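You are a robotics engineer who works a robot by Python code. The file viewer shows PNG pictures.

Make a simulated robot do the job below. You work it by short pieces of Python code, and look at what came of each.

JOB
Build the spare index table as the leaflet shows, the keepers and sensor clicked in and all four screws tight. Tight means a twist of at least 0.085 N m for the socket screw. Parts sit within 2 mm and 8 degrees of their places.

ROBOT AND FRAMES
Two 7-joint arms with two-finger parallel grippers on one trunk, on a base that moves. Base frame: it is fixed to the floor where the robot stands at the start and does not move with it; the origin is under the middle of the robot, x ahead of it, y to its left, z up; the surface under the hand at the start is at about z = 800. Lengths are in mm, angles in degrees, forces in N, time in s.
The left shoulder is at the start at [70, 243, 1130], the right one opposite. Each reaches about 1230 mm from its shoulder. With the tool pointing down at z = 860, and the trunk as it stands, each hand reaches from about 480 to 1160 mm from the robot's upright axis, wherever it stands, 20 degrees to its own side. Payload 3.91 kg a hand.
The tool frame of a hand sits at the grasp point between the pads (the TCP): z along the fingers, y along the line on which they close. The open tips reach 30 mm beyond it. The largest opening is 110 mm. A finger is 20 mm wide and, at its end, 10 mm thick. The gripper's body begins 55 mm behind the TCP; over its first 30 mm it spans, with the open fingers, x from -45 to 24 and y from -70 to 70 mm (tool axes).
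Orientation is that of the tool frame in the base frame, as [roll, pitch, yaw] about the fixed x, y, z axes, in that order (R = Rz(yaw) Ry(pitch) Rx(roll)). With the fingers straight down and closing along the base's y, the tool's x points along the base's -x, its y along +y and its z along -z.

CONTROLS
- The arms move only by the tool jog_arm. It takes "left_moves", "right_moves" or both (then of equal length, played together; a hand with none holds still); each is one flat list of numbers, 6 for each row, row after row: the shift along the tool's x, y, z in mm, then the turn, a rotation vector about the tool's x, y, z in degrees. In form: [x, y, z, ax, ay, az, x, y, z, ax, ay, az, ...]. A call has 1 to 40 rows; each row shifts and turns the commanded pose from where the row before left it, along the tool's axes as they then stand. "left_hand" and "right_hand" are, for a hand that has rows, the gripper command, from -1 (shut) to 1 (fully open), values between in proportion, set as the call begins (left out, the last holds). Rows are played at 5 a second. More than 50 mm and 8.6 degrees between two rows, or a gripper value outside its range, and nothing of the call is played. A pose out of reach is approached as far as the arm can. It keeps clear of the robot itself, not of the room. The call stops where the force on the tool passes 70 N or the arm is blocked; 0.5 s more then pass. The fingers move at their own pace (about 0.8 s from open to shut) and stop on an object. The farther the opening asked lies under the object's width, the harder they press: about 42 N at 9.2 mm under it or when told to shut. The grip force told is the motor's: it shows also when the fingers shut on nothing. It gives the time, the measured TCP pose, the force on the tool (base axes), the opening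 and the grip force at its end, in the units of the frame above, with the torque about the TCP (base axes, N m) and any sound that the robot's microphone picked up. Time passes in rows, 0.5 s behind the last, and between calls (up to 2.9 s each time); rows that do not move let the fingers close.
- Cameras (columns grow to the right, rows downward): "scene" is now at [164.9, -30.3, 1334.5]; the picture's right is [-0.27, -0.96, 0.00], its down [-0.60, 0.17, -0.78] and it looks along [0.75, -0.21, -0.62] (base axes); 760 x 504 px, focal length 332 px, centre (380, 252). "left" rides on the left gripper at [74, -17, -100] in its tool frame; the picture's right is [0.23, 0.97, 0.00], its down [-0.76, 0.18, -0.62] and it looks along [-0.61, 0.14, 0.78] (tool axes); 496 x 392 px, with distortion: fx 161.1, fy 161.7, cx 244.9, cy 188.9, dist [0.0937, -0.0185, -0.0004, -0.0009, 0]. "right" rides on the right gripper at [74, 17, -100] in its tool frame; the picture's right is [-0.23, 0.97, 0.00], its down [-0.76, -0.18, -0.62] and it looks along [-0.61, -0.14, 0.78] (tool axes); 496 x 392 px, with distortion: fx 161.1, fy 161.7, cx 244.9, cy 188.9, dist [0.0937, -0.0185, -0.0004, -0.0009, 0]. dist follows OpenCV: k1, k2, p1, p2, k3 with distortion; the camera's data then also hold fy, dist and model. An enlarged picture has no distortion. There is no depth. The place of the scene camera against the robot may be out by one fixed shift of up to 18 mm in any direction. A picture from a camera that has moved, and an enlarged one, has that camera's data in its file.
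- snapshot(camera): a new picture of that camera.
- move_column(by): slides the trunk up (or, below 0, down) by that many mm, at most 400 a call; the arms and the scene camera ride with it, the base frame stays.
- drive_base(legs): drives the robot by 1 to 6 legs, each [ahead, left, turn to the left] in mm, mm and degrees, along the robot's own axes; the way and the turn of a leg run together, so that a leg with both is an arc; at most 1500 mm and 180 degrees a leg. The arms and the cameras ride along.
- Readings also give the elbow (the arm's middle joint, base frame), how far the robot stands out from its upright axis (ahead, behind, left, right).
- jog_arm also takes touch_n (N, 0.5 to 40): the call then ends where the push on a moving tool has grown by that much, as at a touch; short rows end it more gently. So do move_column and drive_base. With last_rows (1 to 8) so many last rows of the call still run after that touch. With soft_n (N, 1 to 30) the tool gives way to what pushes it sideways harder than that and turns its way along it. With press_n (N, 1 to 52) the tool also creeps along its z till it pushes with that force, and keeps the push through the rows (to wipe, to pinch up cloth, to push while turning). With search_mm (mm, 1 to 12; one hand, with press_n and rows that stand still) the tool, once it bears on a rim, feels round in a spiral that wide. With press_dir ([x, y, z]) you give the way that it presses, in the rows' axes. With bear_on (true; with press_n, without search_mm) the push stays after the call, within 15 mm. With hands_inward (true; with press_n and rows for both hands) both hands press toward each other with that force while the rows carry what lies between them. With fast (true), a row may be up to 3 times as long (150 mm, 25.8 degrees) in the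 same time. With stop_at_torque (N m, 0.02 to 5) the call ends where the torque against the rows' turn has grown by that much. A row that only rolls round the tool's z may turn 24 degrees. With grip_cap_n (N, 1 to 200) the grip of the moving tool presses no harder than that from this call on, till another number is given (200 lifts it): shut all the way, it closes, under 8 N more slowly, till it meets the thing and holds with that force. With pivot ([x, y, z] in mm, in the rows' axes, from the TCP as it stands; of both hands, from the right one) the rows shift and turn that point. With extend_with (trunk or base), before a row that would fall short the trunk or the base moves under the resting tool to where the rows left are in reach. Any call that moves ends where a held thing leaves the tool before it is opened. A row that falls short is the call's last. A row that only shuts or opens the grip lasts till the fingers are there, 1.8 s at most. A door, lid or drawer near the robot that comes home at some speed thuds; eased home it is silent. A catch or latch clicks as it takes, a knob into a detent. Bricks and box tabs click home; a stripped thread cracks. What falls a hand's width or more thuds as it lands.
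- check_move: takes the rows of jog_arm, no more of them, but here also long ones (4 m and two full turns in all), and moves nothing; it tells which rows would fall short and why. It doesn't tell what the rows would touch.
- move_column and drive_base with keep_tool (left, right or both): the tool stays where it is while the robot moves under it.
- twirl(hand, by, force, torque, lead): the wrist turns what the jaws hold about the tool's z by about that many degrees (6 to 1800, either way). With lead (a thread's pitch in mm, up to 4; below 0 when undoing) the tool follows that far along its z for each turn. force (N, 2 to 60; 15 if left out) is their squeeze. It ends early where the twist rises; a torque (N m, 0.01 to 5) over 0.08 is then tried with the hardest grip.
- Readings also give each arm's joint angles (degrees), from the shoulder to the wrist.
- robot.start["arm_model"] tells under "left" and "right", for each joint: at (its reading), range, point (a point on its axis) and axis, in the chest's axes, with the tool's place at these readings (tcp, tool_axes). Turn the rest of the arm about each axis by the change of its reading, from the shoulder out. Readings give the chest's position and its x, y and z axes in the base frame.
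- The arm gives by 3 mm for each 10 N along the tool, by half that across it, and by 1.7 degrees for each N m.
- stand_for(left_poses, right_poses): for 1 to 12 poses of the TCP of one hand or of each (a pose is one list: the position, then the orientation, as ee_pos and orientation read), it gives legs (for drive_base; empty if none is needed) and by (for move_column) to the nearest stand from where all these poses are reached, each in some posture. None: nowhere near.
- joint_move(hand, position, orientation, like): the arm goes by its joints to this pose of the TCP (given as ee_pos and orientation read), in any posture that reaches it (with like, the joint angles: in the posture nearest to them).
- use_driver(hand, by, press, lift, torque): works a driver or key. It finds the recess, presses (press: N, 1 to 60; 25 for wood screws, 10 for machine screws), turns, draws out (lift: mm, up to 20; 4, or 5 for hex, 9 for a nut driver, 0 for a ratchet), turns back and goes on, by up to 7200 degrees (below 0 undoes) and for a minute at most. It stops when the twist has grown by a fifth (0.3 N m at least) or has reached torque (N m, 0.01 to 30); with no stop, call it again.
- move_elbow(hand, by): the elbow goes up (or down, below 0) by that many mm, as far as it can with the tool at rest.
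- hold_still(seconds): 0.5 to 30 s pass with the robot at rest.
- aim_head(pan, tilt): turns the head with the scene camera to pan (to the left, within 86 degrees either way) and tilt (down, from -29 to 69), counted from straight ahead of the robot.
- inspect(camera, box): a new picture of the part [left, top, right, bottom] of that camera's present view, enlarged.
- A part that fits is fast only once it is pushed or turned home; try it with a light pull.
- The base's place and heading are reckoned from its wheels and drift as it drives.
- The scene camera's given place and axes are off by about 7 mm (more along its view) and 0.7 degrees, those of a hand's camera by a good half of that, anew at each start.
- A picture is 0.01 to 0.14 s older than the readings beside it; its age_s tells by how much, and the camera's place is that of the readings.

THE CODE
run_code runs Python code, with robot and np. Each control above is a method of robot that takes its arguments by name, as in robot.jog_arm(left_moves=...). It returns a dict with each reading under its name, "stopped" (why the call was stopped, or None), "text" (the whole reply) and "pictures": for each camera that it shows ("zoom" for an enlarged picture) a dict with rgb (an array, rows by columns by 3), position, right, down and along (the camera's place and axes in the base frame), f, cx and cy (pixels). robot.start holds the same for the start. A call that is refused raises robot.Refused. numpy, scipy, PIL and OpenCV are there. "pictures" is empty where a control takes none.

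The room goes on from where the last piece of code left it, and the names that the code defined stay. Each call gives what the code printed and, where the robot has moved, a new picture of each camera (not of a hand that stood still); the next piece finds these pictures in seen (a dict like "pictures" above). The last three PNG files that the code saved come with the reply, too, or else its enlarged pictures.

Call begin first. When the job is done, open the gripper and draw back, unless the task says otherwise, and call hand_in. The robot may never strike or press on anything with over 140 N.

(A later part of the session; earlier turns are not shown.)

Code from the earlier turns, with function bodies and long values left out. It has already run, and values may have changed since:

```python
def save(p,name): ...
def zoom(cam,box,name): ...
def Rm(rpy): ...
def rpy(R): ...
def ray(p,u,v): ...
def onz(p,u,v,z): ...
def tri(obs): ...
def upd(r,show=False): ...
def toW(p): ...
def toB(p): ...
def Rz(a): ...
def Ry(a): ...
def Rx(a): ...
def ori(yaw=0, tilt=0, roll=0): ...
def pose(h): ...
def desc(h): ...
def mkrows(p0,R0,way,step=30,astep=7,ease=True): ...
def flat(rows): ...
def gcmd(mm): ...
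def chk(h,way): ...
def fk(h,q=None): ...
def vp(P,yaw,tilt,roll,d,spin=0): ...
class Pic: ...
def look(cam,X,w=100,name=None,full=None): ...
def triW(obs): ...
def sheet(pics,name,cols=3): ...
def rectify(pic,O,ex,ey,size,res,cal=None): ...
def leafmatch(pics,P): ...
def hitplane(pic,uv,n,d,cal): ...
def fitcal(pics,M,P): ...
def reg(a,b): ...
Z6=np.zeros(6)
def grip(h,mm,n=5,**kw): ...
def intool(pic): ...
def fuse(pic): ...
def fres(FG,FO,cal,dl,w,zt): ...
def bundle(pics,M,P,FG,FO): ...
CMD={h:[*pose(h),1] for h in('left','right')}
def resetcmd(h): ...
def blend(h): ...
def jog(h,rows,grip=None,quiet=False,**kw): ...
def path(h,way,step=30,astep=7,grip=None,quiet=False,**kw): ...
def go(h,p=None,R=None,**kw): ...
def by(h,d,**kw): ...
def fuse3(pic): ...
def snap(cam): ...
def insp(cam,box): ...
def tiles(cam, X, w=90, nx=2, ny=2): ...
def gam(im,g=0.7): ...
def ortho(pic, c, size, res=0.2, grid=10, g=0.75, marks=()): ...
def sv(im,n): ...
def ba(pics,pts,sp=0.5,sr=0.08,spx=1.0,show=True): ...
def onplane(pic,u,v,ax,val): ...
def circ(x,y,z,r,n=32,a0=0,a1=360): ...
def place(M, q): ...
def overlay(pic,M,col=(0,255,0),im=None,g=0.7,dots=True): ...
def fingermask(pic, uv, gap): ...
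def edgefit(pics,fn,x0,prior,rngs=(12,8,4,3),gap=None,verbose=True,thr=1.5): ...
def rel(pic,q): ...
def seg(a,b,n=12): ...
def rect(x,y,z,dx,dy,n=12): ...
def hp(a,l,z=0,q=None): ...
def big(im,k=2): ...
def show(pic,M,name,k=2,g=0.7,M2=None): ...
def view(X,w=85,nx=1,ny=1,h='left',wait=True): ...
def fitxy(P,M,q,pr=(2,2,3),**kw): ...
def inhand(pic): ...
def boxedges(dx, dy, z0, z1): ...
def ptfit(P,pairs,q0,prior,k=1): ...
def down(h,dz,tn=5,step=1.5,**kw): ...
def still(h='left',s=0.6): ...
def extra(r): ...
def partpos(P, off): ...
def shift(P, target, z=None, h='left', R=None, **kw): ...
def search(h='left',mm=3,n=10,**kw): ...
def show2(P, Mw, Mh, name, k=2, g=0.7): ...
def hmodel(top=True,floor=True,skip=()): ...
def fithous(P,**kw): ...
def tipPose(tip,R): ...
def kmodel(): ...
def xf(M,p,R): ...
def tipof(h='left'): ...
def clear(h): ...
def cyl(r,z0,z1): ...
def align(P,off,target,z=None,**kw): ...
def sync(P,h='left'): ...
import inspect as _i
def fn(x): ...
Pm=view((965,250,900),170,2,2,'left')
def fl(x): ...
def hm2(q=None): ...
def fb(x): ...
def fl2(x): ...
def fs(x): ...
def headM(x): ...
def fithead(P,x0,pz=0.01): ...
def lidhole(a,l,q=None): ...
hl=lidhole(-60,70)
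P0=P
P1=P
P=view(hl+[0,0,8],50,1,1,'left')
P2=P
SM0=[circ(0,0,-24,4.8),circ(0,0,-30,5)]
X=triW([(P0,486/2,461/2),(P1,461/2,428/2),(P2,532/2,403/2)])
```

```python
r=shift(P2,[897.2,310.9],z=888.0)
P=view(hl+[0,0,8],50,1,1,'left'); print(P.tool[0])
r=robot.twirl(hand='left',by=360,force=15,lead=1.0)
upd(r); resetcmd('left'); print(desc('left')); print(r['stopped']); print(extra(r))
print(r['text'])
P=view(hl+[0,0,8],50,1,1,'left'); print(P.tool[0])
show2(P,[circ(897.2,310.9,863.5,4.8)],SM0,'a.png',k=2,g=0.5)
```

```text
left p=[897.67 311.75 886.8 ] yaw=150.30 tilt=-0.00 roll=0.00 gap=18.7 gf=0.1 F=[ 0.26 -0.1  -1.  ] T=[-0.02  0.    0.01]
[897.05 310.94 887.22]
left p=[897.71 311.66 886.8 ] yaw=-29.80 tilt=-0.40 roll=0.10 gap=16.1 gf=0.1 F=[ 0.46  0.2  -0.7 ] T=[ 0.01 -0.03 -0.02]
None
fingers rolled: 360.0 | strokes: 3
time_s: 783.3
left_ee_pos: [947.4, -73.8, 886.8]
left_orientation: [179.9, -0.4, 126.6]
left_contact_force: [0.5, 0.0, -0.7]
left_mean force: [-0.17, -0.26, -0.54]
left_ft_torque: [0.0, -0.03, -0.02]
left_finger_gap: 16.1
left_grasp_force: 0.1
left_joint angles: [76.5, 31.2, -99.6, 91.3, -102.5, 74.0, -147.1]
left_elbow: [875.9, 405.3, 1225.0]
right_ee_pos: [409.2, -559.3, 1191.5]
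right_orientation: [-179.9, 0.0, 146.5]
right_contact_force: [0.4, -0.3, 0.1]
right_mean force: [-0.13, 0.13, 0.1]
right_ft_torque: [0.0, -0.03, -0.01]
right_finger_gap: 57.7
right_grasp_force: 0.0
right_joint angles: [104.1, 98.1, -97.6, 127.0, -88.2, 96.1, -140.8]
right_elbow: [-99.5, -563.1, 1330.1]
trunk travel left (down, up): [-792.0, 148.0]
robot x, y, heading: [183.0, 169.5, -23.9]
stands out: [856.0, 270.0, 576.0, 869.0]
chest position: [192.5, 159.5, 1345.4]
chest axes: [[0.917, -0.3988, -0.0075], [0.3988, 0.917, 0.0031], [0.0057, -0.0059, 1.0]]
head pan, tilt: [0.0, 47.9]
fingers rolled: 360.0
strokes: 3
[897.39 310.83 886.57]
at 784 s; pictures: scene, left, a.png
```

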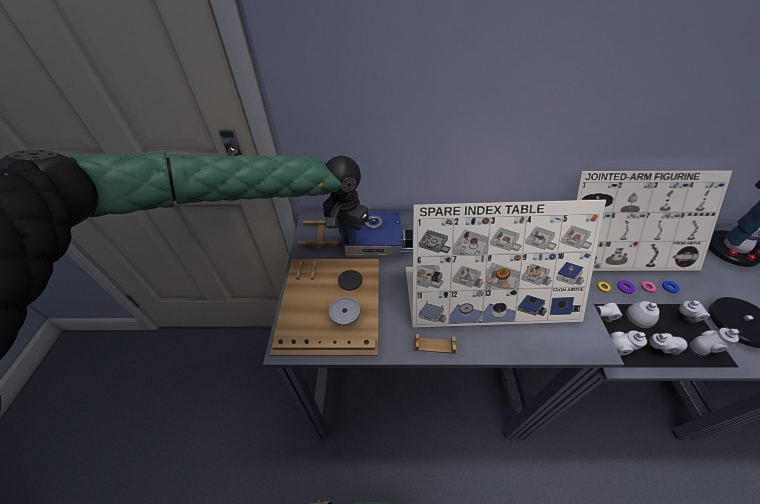

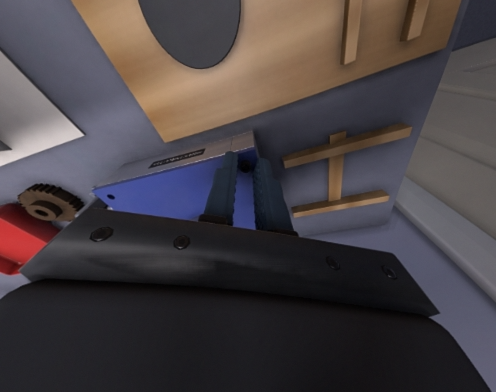

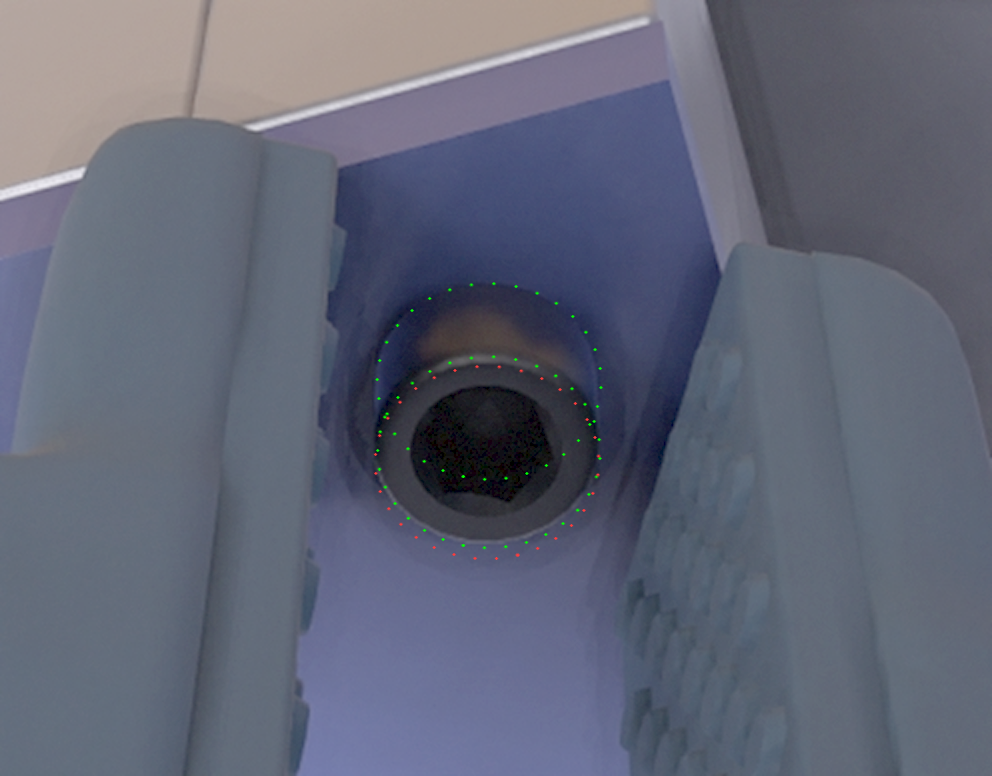

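```python
r=by('left',[0,0,0.8])
r=robot.twirl(hand='left',by=1080,force=15,lead=1.0,torque=0.06)
upd(r); resetcmd('left'); print(desc('left')); print(r['stopped']); print(extra(r))
P=view(hl+[0,0,8],50,1,1,'left'); print(P.tool[0])
show2(P,[circ(897.2,310.9,859.5,4.8)],SM0,'a.png',k=2,g=0.5)
```

```text
left p=[897.8 311.7 887.3] yaw=-29.80 tilt=-0.40 roll=0.10 gap=16.1 gf=0.1 F=[0.15 0.4  0.2 ] T=[0.   0.   0.02]
left p=[896.4  310.66 884.6 ] yaw=96.70 tilt=0.40 roll=0.60 gap=16.1 gf=0.0 F=[-0.23 -0.21 -0.7 ] T=[ 0.01 -0.01  0.01]
the twist at the wrist rose to the torque asked for
fingers rolled: 981.0 | strokes: 8 | stopped: the twist at the wrist rose to the torque asked for
[896.75 310.8  885.88]
at 854 s; pictures: scene, left, a.png
```

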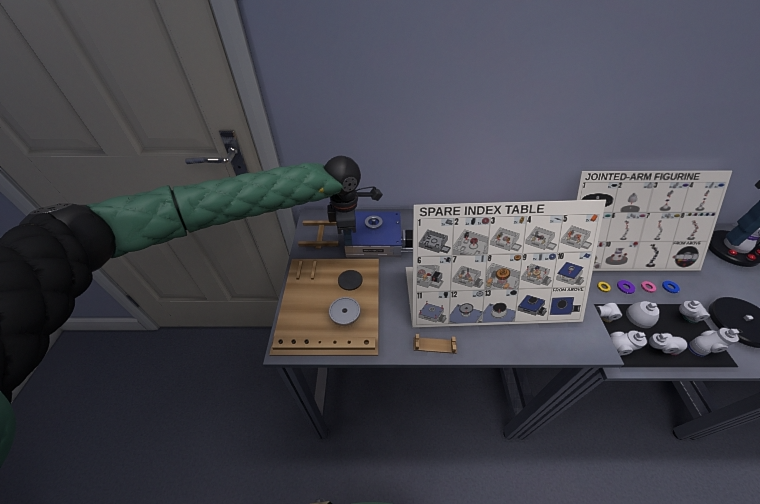

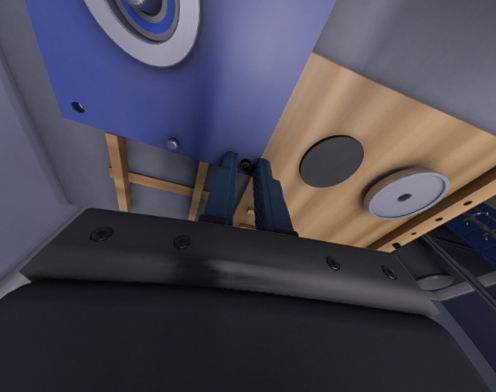

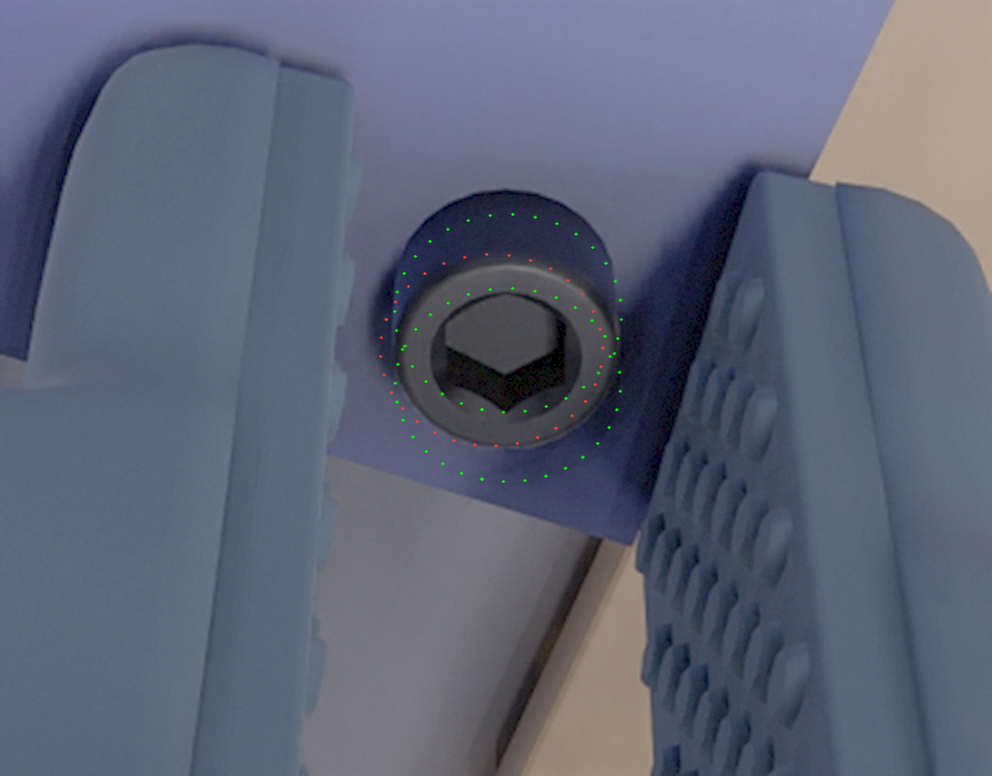

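```python
Pb=P
r=down('left',6,tn=3,step=0.7)
P=view(hl+[0,0,8],50,1,1,'left'); print(P.tool[0])
r=by('left',[0,0,0.6])
P=view(hl+[0,0,8],50,1,1,'left'); print(P.tool[0]); Pb=P
r=robot.twirl(hand='left',by=540,force=20,lead=1.0,torque=0.15)
upd(r); resetcmd('left'); print(desc('left')); print(r['stopped']); print(extra(r))
P=view(hl+[0,0,8],50,1,1,'left'); print(P.tool[0])
show2(Pb,[circ(897.2,310.9,858.3,4.8)],SM0,'a.png',k=2,g=0.5)
show2(P,[circ(897.2,310.9,858.3,4.8)],SM0,'b.png',k=2,g=0.5)
```

```text
>> stopped in row 5 (left hand): the force on the tool changed by as much as was asked; the commanded pose now lies on the row's line, as far along as the tool got | 
left p=[897.05 311.92 883.5 ] yaw=96.70 tilt=0.40 roll=0.60 gap=16.0 gf=0.0 F=[ 0.3  -0.19  1.6 ] T=[-0.01 -0.02 -0.02]
[897.46 311.7  884.37]
left p=[897.06 312.14 883.8 ] yaw=96.70 tilt=0.40 roll=0.60 gap=16.1 gf=0.0 F=[-0.29  0.42  0.6 ] T=[ 0.02  0.03 -0.01]
[896.63 311.13 884.38]
left p=[897.28 311.15 884.8 ] yaw=120.60 tilt=0.60 roll=1.00 gap=16.9 gf=0.1 F=[0.17 0.62 0.1 ] T=[-0.01 -0.   -0.01]
the twist at the wrist rose to the torque asked for
fingers rolled: 145.0 | strokes: 4 | stopped: the twist at the wrist rose to the torque asked for
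[897.35 310.99 884.94]
at 883 s; pictures: scene, left, a.png, b.png
```

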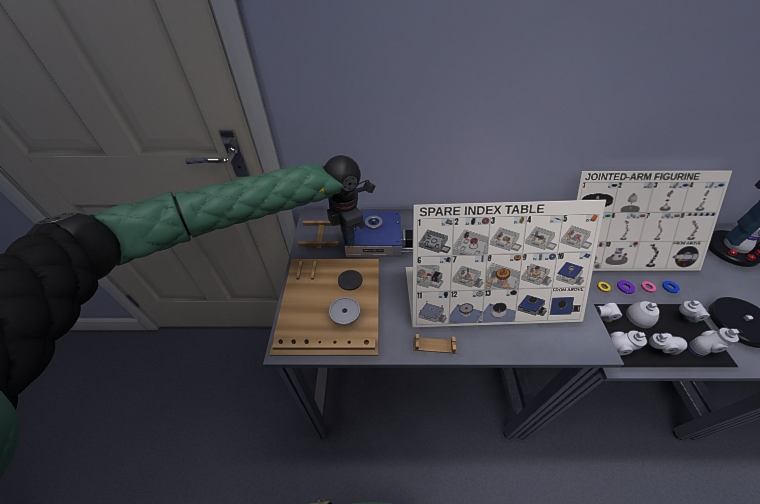

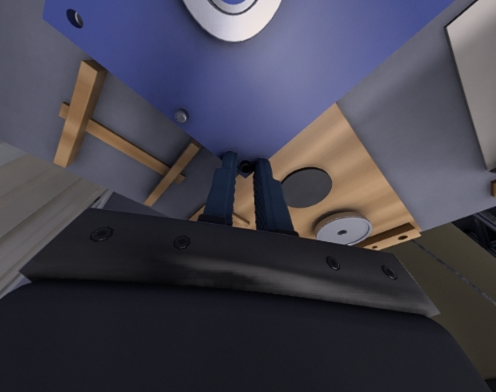

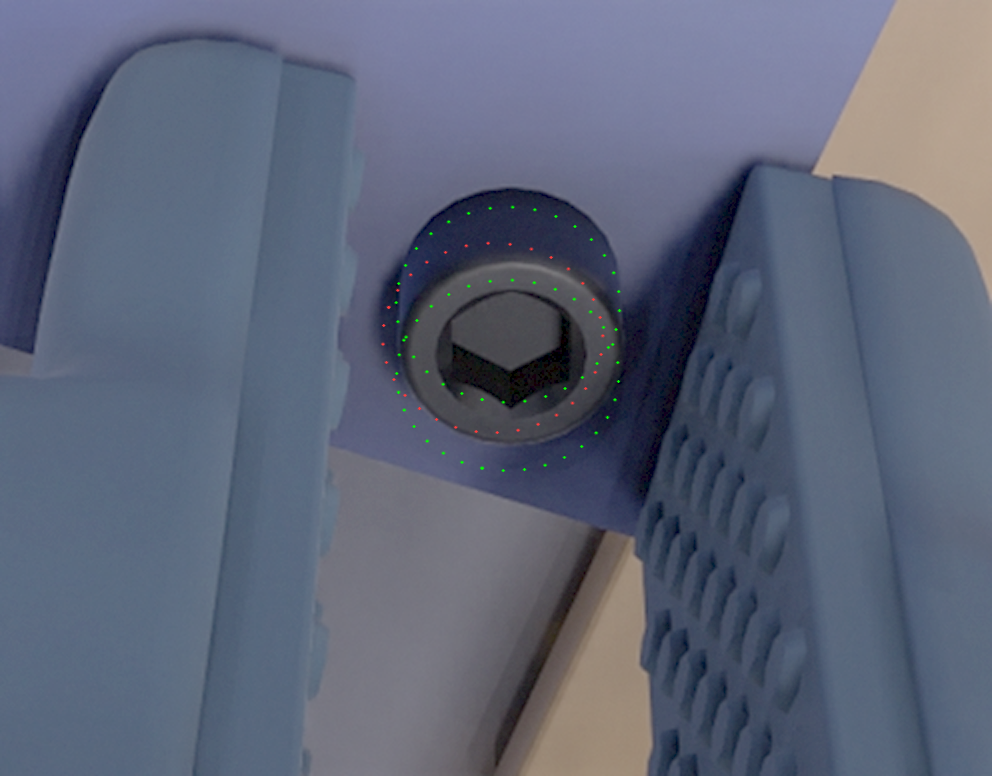

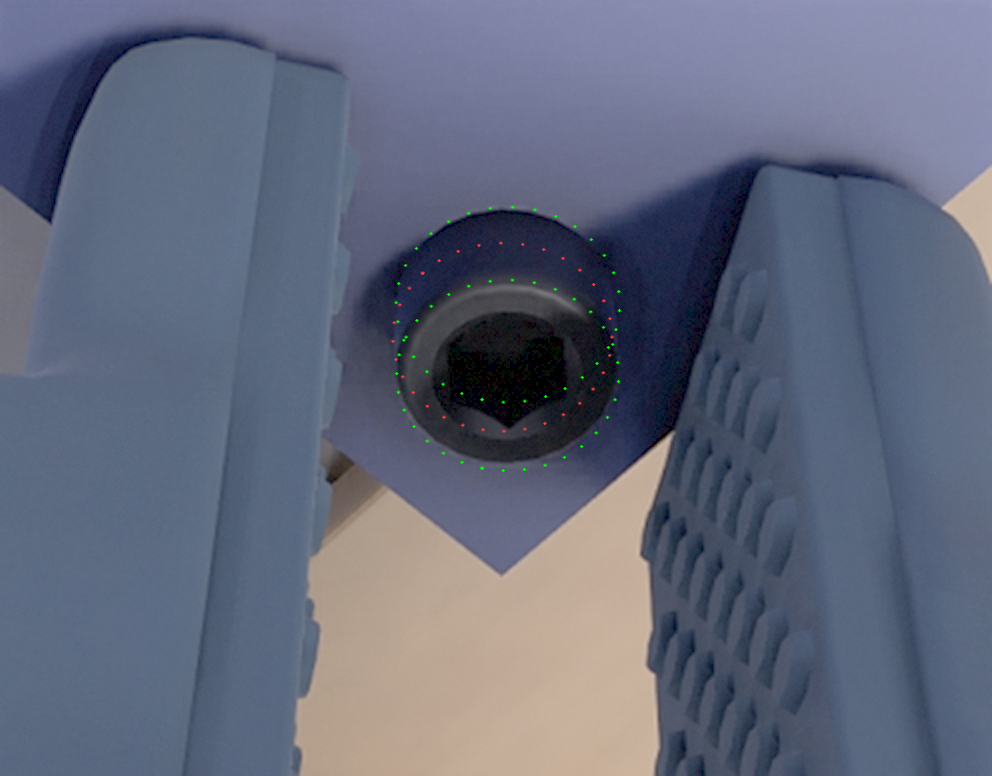

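```python
cn=P.onz(502/2,576/2,853.0); print('corner',cn)
for z in (858,859,860,861): print(z,P.onz(507/2,373/2,z), P.onz(507/2,373/2,z)[:2]-cn[:2])
r=by('left',[0,0,25],step=8)
sync(P) if False else None
way=[([820,330,915],ori(60,0,0)),([760,330,880],ori(0,0,0))]
print(chk('left',way))
r=path('left',way)
P=view([897,311,856],22,1,1,'left'); print(P.tool[0],P.cam if hasattr(P,'cam') else '')
sv(gam(P.rgb,0.6),'a.png')
Pw=view([897,260,850],150,1,1,'left')
sv(gam(Pw.rgb,0.6),'b.png')
```

```text
corner [885.5  322.81 853.  ]
858 [895.64 312.15 858.  ] [ 10.14 -10.66]
859 [896.09 311.71 859.  ] [ 10.59 -11.11]
860 [896.54 311.26 860.  ] [ 11.04 -11.55]
861 [896.99 310.82 861.  ] [ 11.5  -11.99]
left p=[897.94 310.89 909.2 ] yaw=120.60 tilt=0.60 roll=1.00 gap=16.9 gf=0.0 F=[-0.56 -0.46 -0.4 ] T=[-0.   -0.02  0.  ]
every row is in reach
left p=[759.8  329.33 879.4 ] yaw=0.30 tilt=-0.10 roll=0.00 gap=16.9 gf=0.1 F=[-0.46 -0.2  -0.6 ] T=[-0.02  0.01  0.01]
[759.87 329.48 880.02] left
at 889 s; pictures: scene, left, a.png, b.png
```

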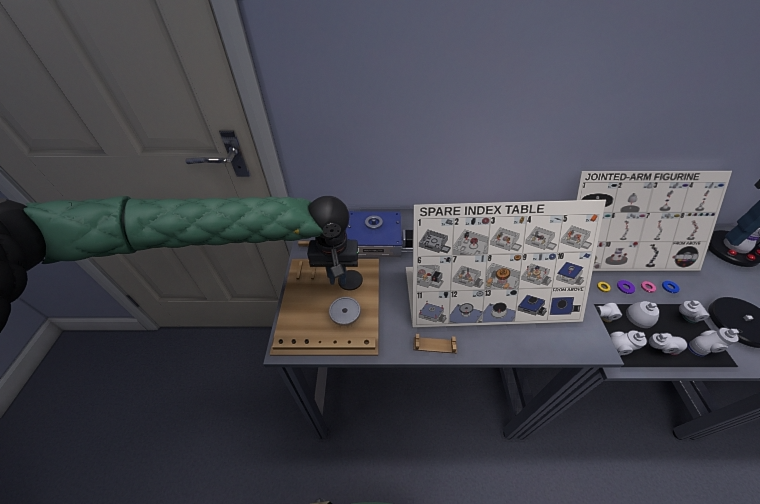

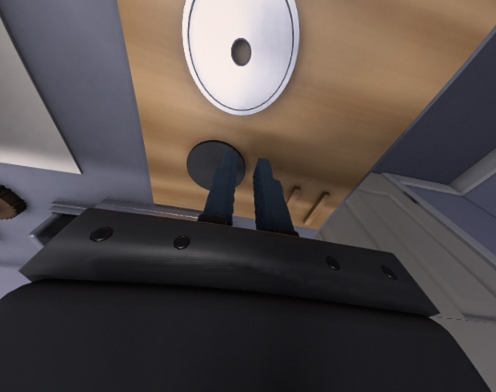

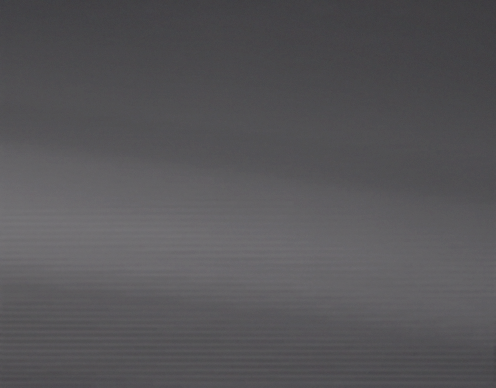

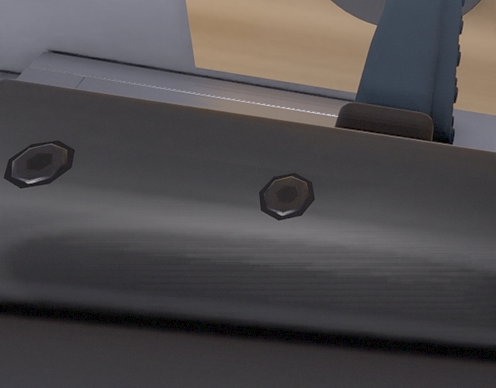

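```python
Hm=inhand(Pm)
print(Hm.onz(1756/2,418/2,-33)-Hm.onz(1596/2,501/2,-33))
sync(P)
r=go('left',[760,345,880],ori(100,0,0))
P=view([897,311,856],22,1,1,'left'); print(P.tool[0])
sv(gam(P.rgb,0.6),'a.png')
```

```text
[-11.01  11.12   0.  ]
left p=[759.39 344.76 878.5 ] yaw=99.60 tilt=-0.20 roll=-0.10 gap=16.9 gf=0.0 F=[0.51 0.33 0.  ] T=[ 0.01 -0.04 -0.05]
[760.13 344.22 879.75]
at 893 s; pictures: scene, left, a.png
```

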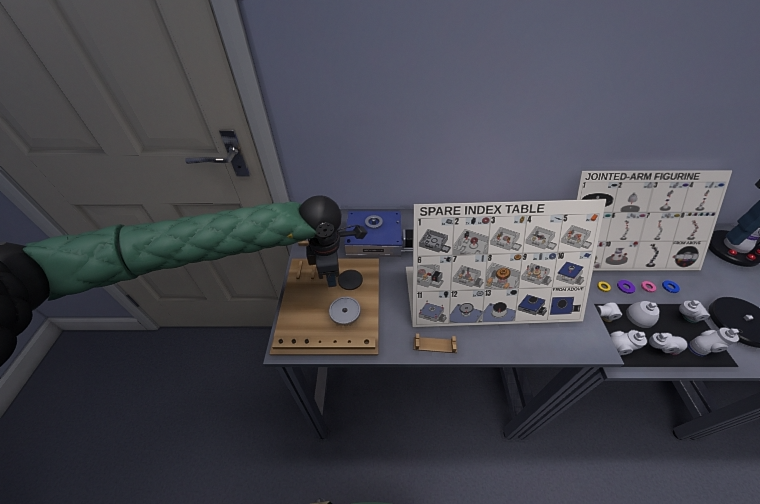

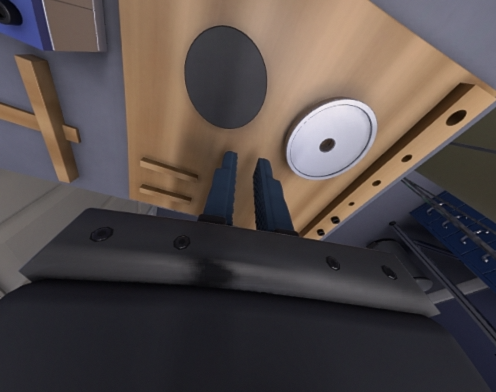

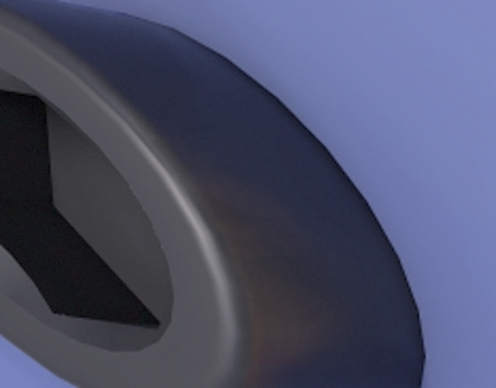

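```python
import cv2
def blob(P,X,thr=None,rad=9):
    uv=np.array(P.proj(np.array([X]))).reshape(-1)[:2]
    uv2=np.array(P.proj(np.array([X])+np.array([rad,0,0]))).reshape(-1)[:2]; rr=np.linalg.norm(uv2-uv)
    g=P.rgb.astype(float).mean(2); yy,xx=np.mgrid[:g.shape[0],:g.shape[1]]
    win=(xx-uv[0])**2+(yy-uv[1])**2<rr**2
    red=P.rgb[...,0].astype(float)
    bg=np.percentile(red[win],80)
    m=((red<0.62*bg)&win).astype(np.uint8)
    m=cv2.morphologyEx(m,cv2.MORPH_OPEN,np.ones((5,5),np.uint8))
    n,lab,st,ce=cv2.connectedComponentsWithStats(m)
    k=1+np.argmin([np.linalg.norm(ce[i]-uv)+(1e3 if st[i,4]<200 else 0) for i in range(1,n)])
    cnt=cv2.findContours((lab==k).astype(np.uint8),cv2.RETR_EXTERNAL,cv2.CHAIN_APPROX_NONE)[0][0]
    h=cv2.convexHull(cnt); M=cv2.moments(h)
    return M['m10']/M['m00'],M['m01']/M['m00']
def overrail(v):
    way=[([620,v,905],ori(90,0,0)),([608.6,v,866],ori(90,0,0))]
    path('left',way,grip=gcmd(22))
    P=view((608.6,v,822),45,1,1,'left'); uv=blob(P,[608.6,v,822]); c=P.onz(*uv,822.0); print('head',c,P.tool[0])
    return P,c
sync(P)
P,c=overrail(390.5)
show(P,[circ(c[0],c[1],825,4.8),circ(c[0],c[1],819,5)],'a.png',k=2)
```

```text
left p=[609.25 389.92 865.4 ] yaw=90.30 tilt=0.10 roll=-0.10 gap=21.3 gf=0.0 F=[ 0.25 -0.33  0.2 ] T=[-0.   -0.02 -0.01]
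head [609.68 391.05 822.  ] [609.07 389.97 865.57]
at 896 s; pictures: scene, left, a.png
```

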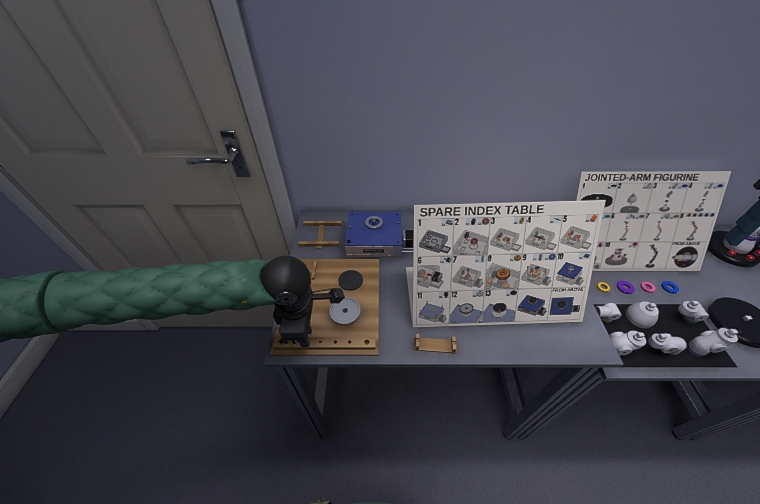

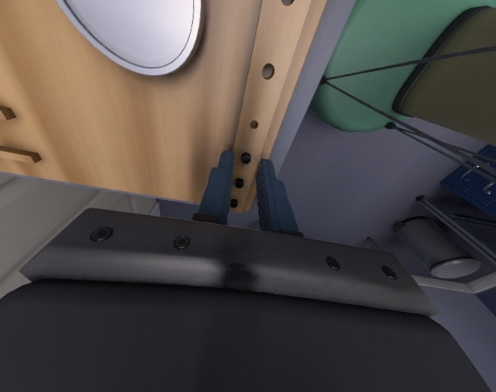

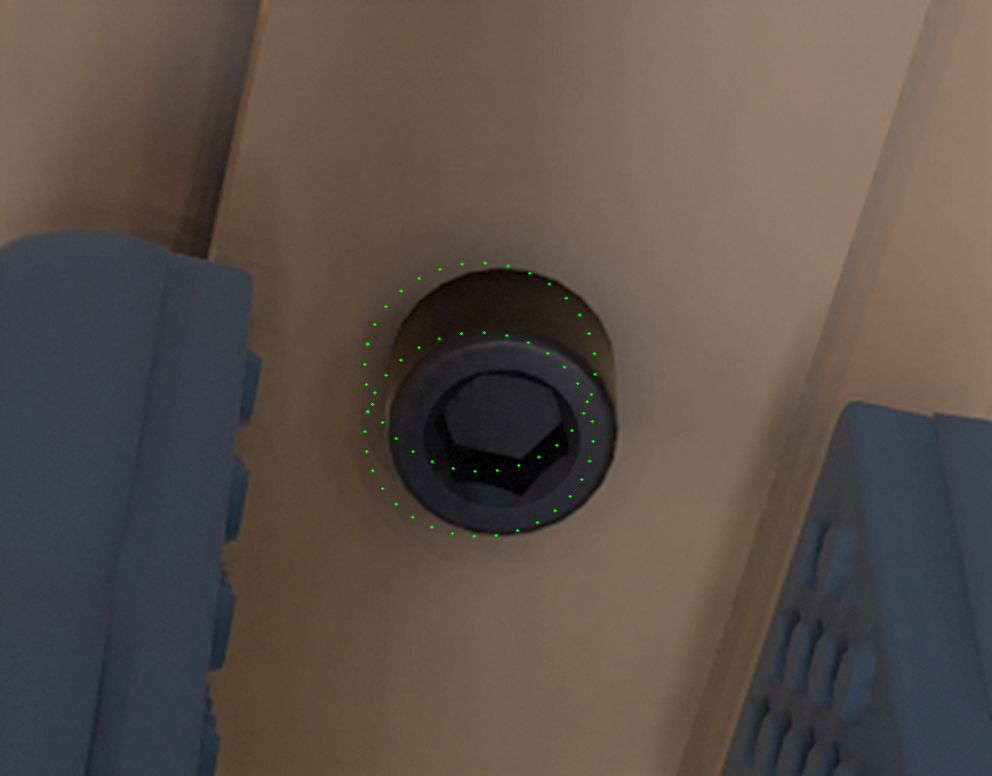

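```python
def blob(P,X,rad=8):
    uv=np.array(P.proj(np.array([X]))).reshape(-1)[:2]
    uv2=np.array(P.proj(np.array([X])+np.array([rad,0,0]))).reshape(-1)[:2]; rr=np.linalg.norm(uv2-uv)
    yy,xx=np.mgrid[:P.rgb.shape[0],:P.rgb.shape[1]]
    win=(xx-uv[0])**2+(yy-uv[1])**2<rr**2
    im=cv2.GaussianBlur(P.rgb.astype(np.float32),(0,0),1.0); red=im[...,0]
    bg=np.percentile(red[win],75)
    m=((red<0.52*bg)&win).astype(np.uint8)
    m=cv2.morphologyEx(m,cv2.MORPH_CLOSE,np.ones((5,5),np.uint8)); m=cv2.morphologyEx(m,cv2.MORPH_OPEN,np.ones((15,15),np.uint8))
    n,lab,st,ce=cv2.connectedComponentsWithStats(m)
    k=1+np.argmax(st[1:,4])
    cnt=cv2.findContours((lab==k).astype(np.uint8),cv2.RETR_EXTERNAL,cv2.CHAIN_APPROX_NONE)[0][0]
    h=cv2.convexHull(cnt); M=cv2.moments(h)
    return M['m10']/M['m00'],M['m01']/M['m00']
print(np.array(blob(P,[608.6,390.5,822]))*2)
c=P.onz(502/2,401/2,822); print(c)
def pickscrew(P,c):
    shift(P,[c[0],c[1]-0.2],z=854)
    P=view((c[0],c[1],822),45,1,1,'left'); uv=blob(P,c); c=P.onz(*uv,822.0); print('head',c,P.tool[0])
    shift(P,[c[0],c[1]],z=850.0)
    P=view((c[0],c[1],822),45,1,1,'left'); uv=blob(P,c); c=P.onz(*uv,822.0); print('head',c,P.tool[0])
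    e=c[:2]-P.tool[0][:2]; ez=849.8-P.tool[0][2]
    if np.abs(e).max()>0.6 or abs(ez)>0.8:
        by('left',[e[0],e[1],ez])
        P=view((c[0],c[1],822),45,1,1,'left'); uv=blob(P,c); c=P.onz(*uv,822.0); print('head',c,P.tool[0])
    show(P,[circ(c[0],c[1],825,4.8),circ(c[0],c[1],819,5)],'a.png',k=2)
    jog('left',[Z6]*6,-1,grip_cap_n=200)
    by('left',[0,0,25],step=3)
    P=view(tipof('left'),45,1,1,'left'); print(P.tool[0])
    show(inhand(P),[circ(0,0,-24.7,4.8),circ(0,0,-30.7,5),circ(0,0,-40.7,2.9)],'b.png',k=2)
    return P
P=pickscrew(P,c)
```

```text
[493.82 401.  ]
[608.72 390.79 822.  ]
left p=[607.81 391.48 854.3 ] yaw=90.30 tilt=0.10 roll=-0.00 gap=21.3 gf=0.1 F=[-0.42 -0.29 -0.5 ] T=[-0.    0.01  0.02]
head [608.85 391.4  822.  ] [608.7  391.13 854.56]
left p=[608.95 391.87 849.  ] yaw=90.30 tilt=0.10 roll=-0.10 gap=21.3 gf=0.0 F=[ 0.9  -0.81 -0.8 ] T=[-0.01 -0.04  0.01]
head [609.08 391.21 822.  ] [608.77 391.6  849.68]
left p=[608.72 391.88 849.  ] yaw=89.80 tilt=0.10 roll=0.10 gap=9.0 gf=42.3 F=[-0.04  0.09 -0.3 ] T=[-0.    0.03 -0.03]
left p=[609.15 391.41 873.8 ] yaw=89.80 tilt=0.10 roll=0.10 gap=9.0 gf=42.3 F=[ 0.07  0.58 -0.4 ] T=[ 0.04 -0.01  0.  ]
[609.19 391.41 874.58]
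at 903 s; pictures: scene, left, a.png, b.png
```

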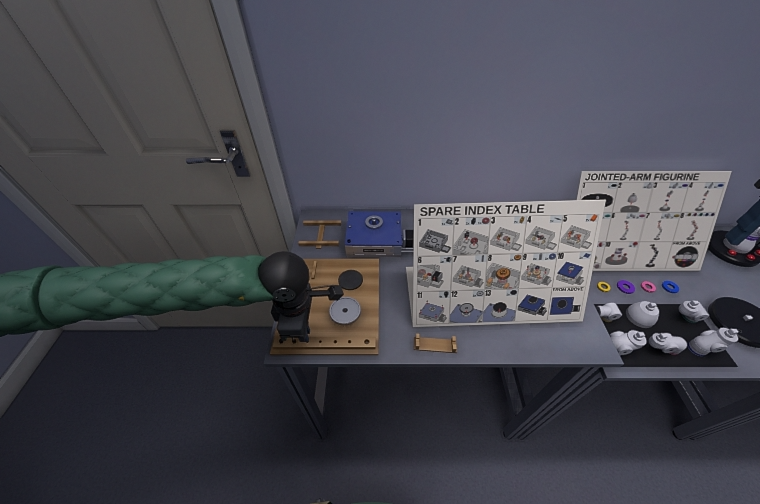

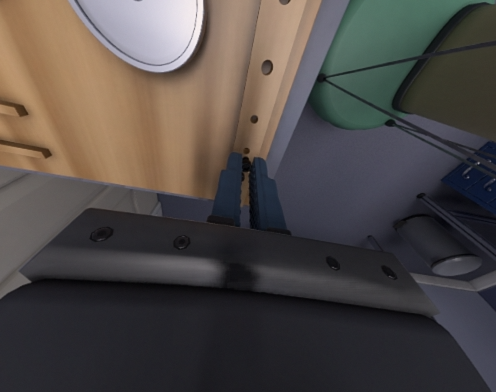

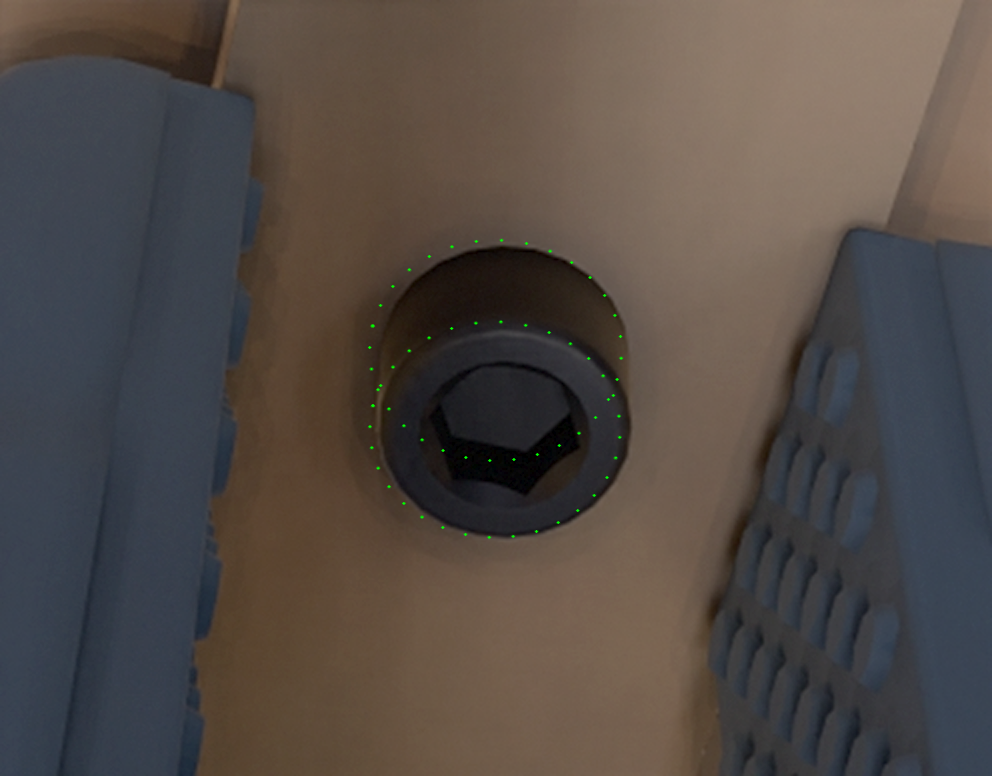

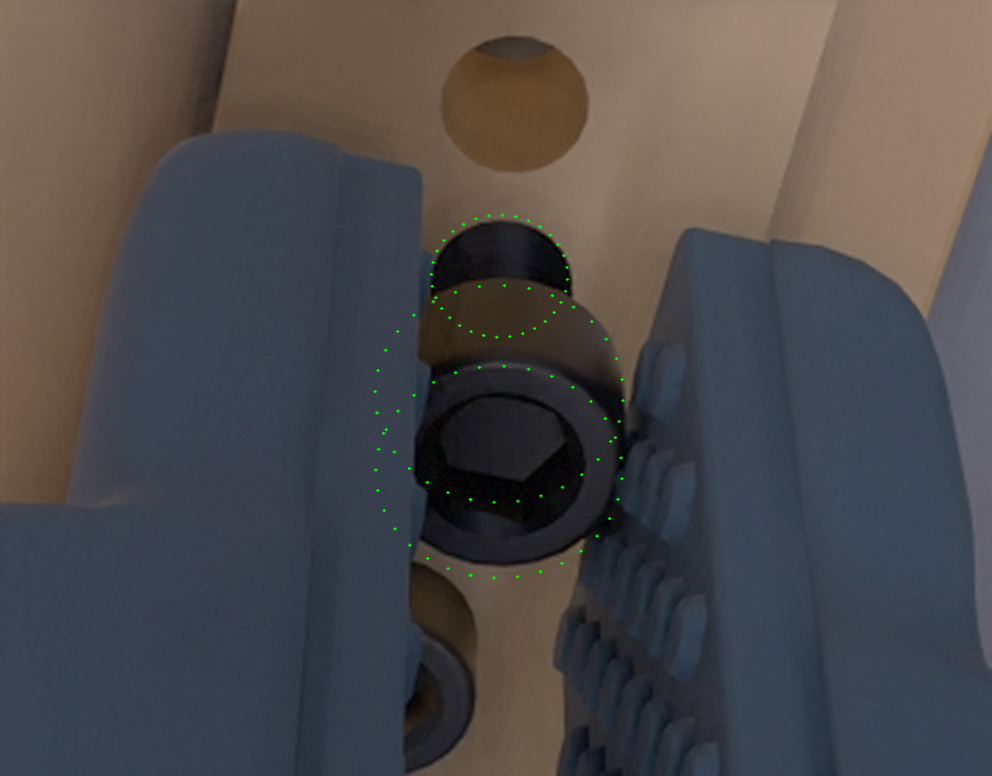

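```python
sync(P)
r=path('left',[([620,391,925],ori(90,0,0)),([900,260,925],ori(90,0,0))])
def sceneW():
    return None
z=robot.inspect(camera='scene',box=[290,120,440,270])['pictures']['zoom']; Z90=z; T90=pose('left')
sv(gam(z['rgb'],0.55),'a.png')
r=go('left',[900,260,925],ori(0,0,0))
z=robot.inspect(camera='scene',box=[290,120,440,270])['pictures']['zoom']; Z0=z; T0=pose('left')
sv(gam(z['rgb'],0.55),'b.png')
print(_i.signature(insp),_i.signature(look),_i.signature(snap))
```

```text
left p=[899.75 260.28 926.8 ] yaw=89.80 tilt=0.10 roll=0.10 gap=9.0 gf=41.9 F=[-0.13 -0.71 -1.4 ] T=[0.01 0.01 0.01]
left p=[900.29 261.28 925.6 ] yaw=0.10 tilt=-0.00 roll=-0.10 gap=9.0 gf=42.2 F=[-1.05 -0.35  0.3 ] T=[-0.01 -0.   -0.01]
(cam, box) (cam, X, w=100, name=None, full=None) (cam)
at 909 s; pictures: scene, left, a.png, b.png
```

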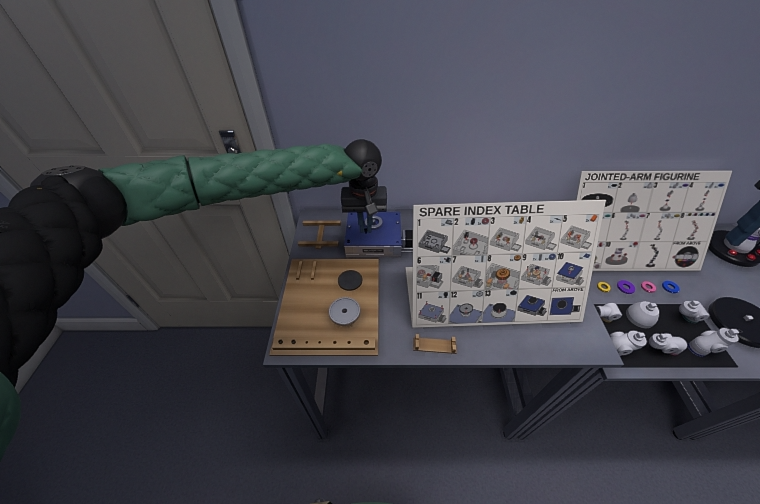

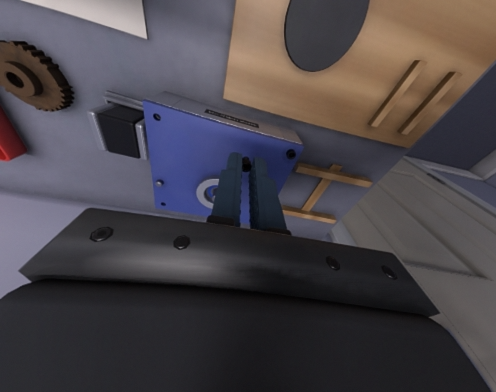

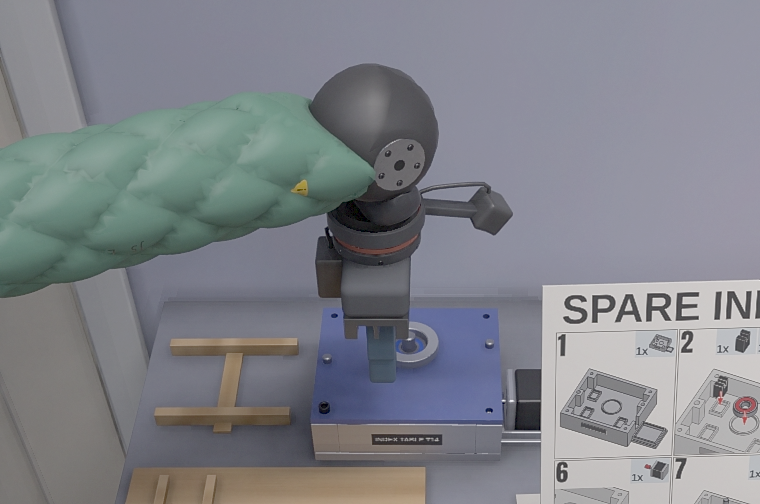

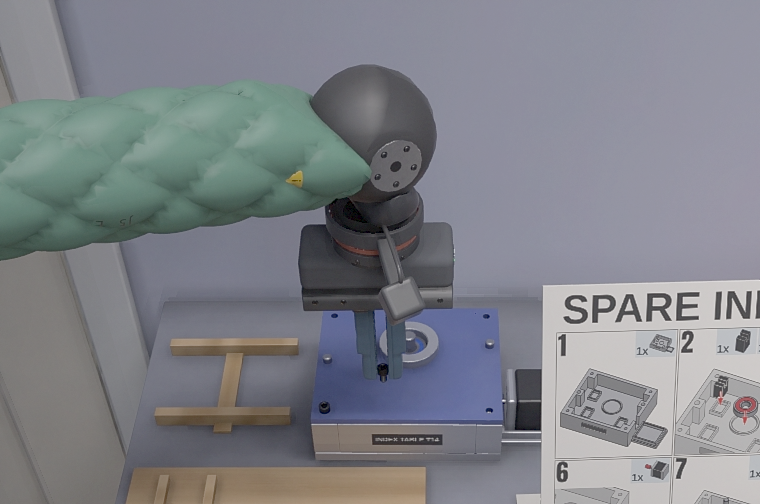

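```python
LIDQ=np.array([956.3,241.6,853.0,-0.1])
hl=lidhole(60,-70); print(hl)
way=[([960,200,925],ori(85,0,0)),([hl[0]-15,hl[1],915],ori(85,0,0))]
print(chk('left',way+[([hl[0],hl[1],885],ori(85,0,0)),([hl[0],hl[1],885],ori(-30,0,0))]))
r=path('left',way)
r=go('left',[hl[0],hl[1]-0.3,901],ori(85,0,0),step=4,touch_n=6)
P=view(hl+[0,0,8],50,1,1,'left'); print(P.tool[0])
SM=[circ(-0.4,0.1,-24.7,4.8),circ(-0.4,0.1,-30.7,5),circ(-0.4,0.1,-39.7,2.9)]
show2(P,[circ(*hl,3.3)],SM,'a.png',k=2)
print(clear('left'))
```

```text
[1016.18  171.5   853.  ]
every row is in reach
left p=[1001.46  170.6   914.7 ] yaw=84.90 tilt=-0.10 roll=0.10 gap=9.0 gf=42.2 F=[ 0.91 -0.58  0.1 ] T=[ 0.    0.   -0.01]
left p=[1015.16  171.46  902.  ] yaw=84.90 tilt=-0.10 roll=0.10 gap=9.0 gf=42.3 F=[ 0.42 -0.47  0.  ] T=[ 0.03 -0.02  0.03]
[1015.59  171.14  902.03]
([(422, 1.0), (169, 0.8), (196, 0.14)], array([ 678.,  543., 1166.]), array([1008.,  172., 1100.]))
at 915 s; pictures: scene, left, a.png
```

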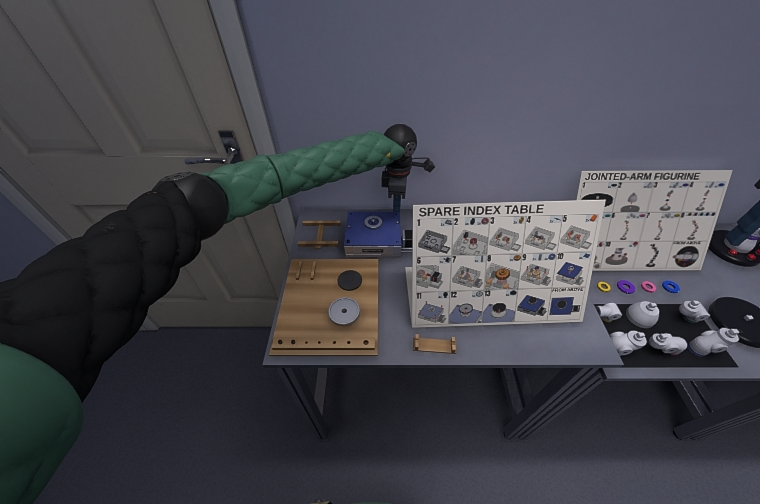

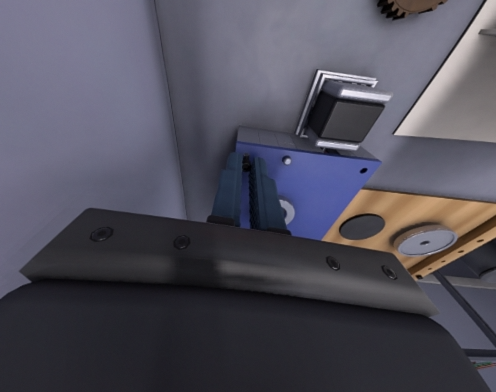

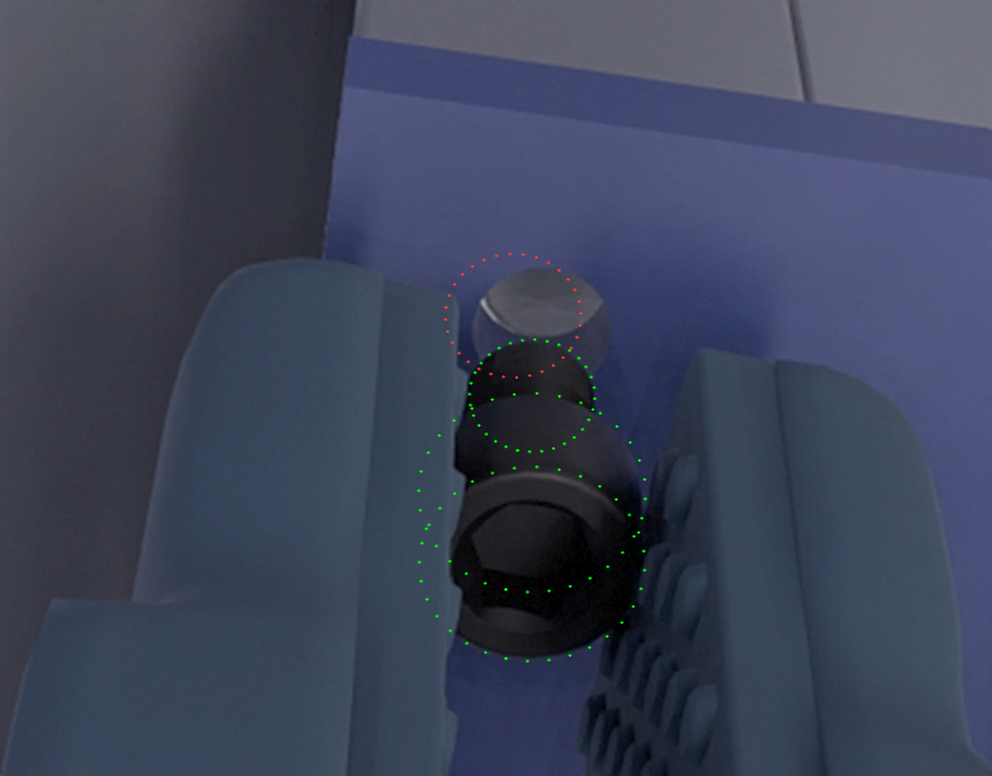

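```python
def offW(P,off):
    p,R=P.tool; return (-R[:,0]*off[0]+R[:,1]*off[1])[:2]
c=P.onz(541/2,330/2,853.0); print(c)
OFF=(-0.4,0.1)
r=shift(P,c[:2]-offW(P,OFF),z=895)
P=view(c+[0,0,8],45,1,1,'left'); print(P.tool[0])
show2(P,[circ(*c,3.3)],SM,'a.png',k=2)
```

```text
[1014.68  172.06  853.  ]
left p=[1014.93  173.98  895.8 ] yaw=84.90 tilt=-0.10 roll=0.10 gap=9.0 gf=41.9 F=[ 0.34 -0.29  0.3 ] T=[-0.01  0.02  0.01]
[1015.11  173.15  895.86]
at 916 s; pictures: scene, left, a.png
```

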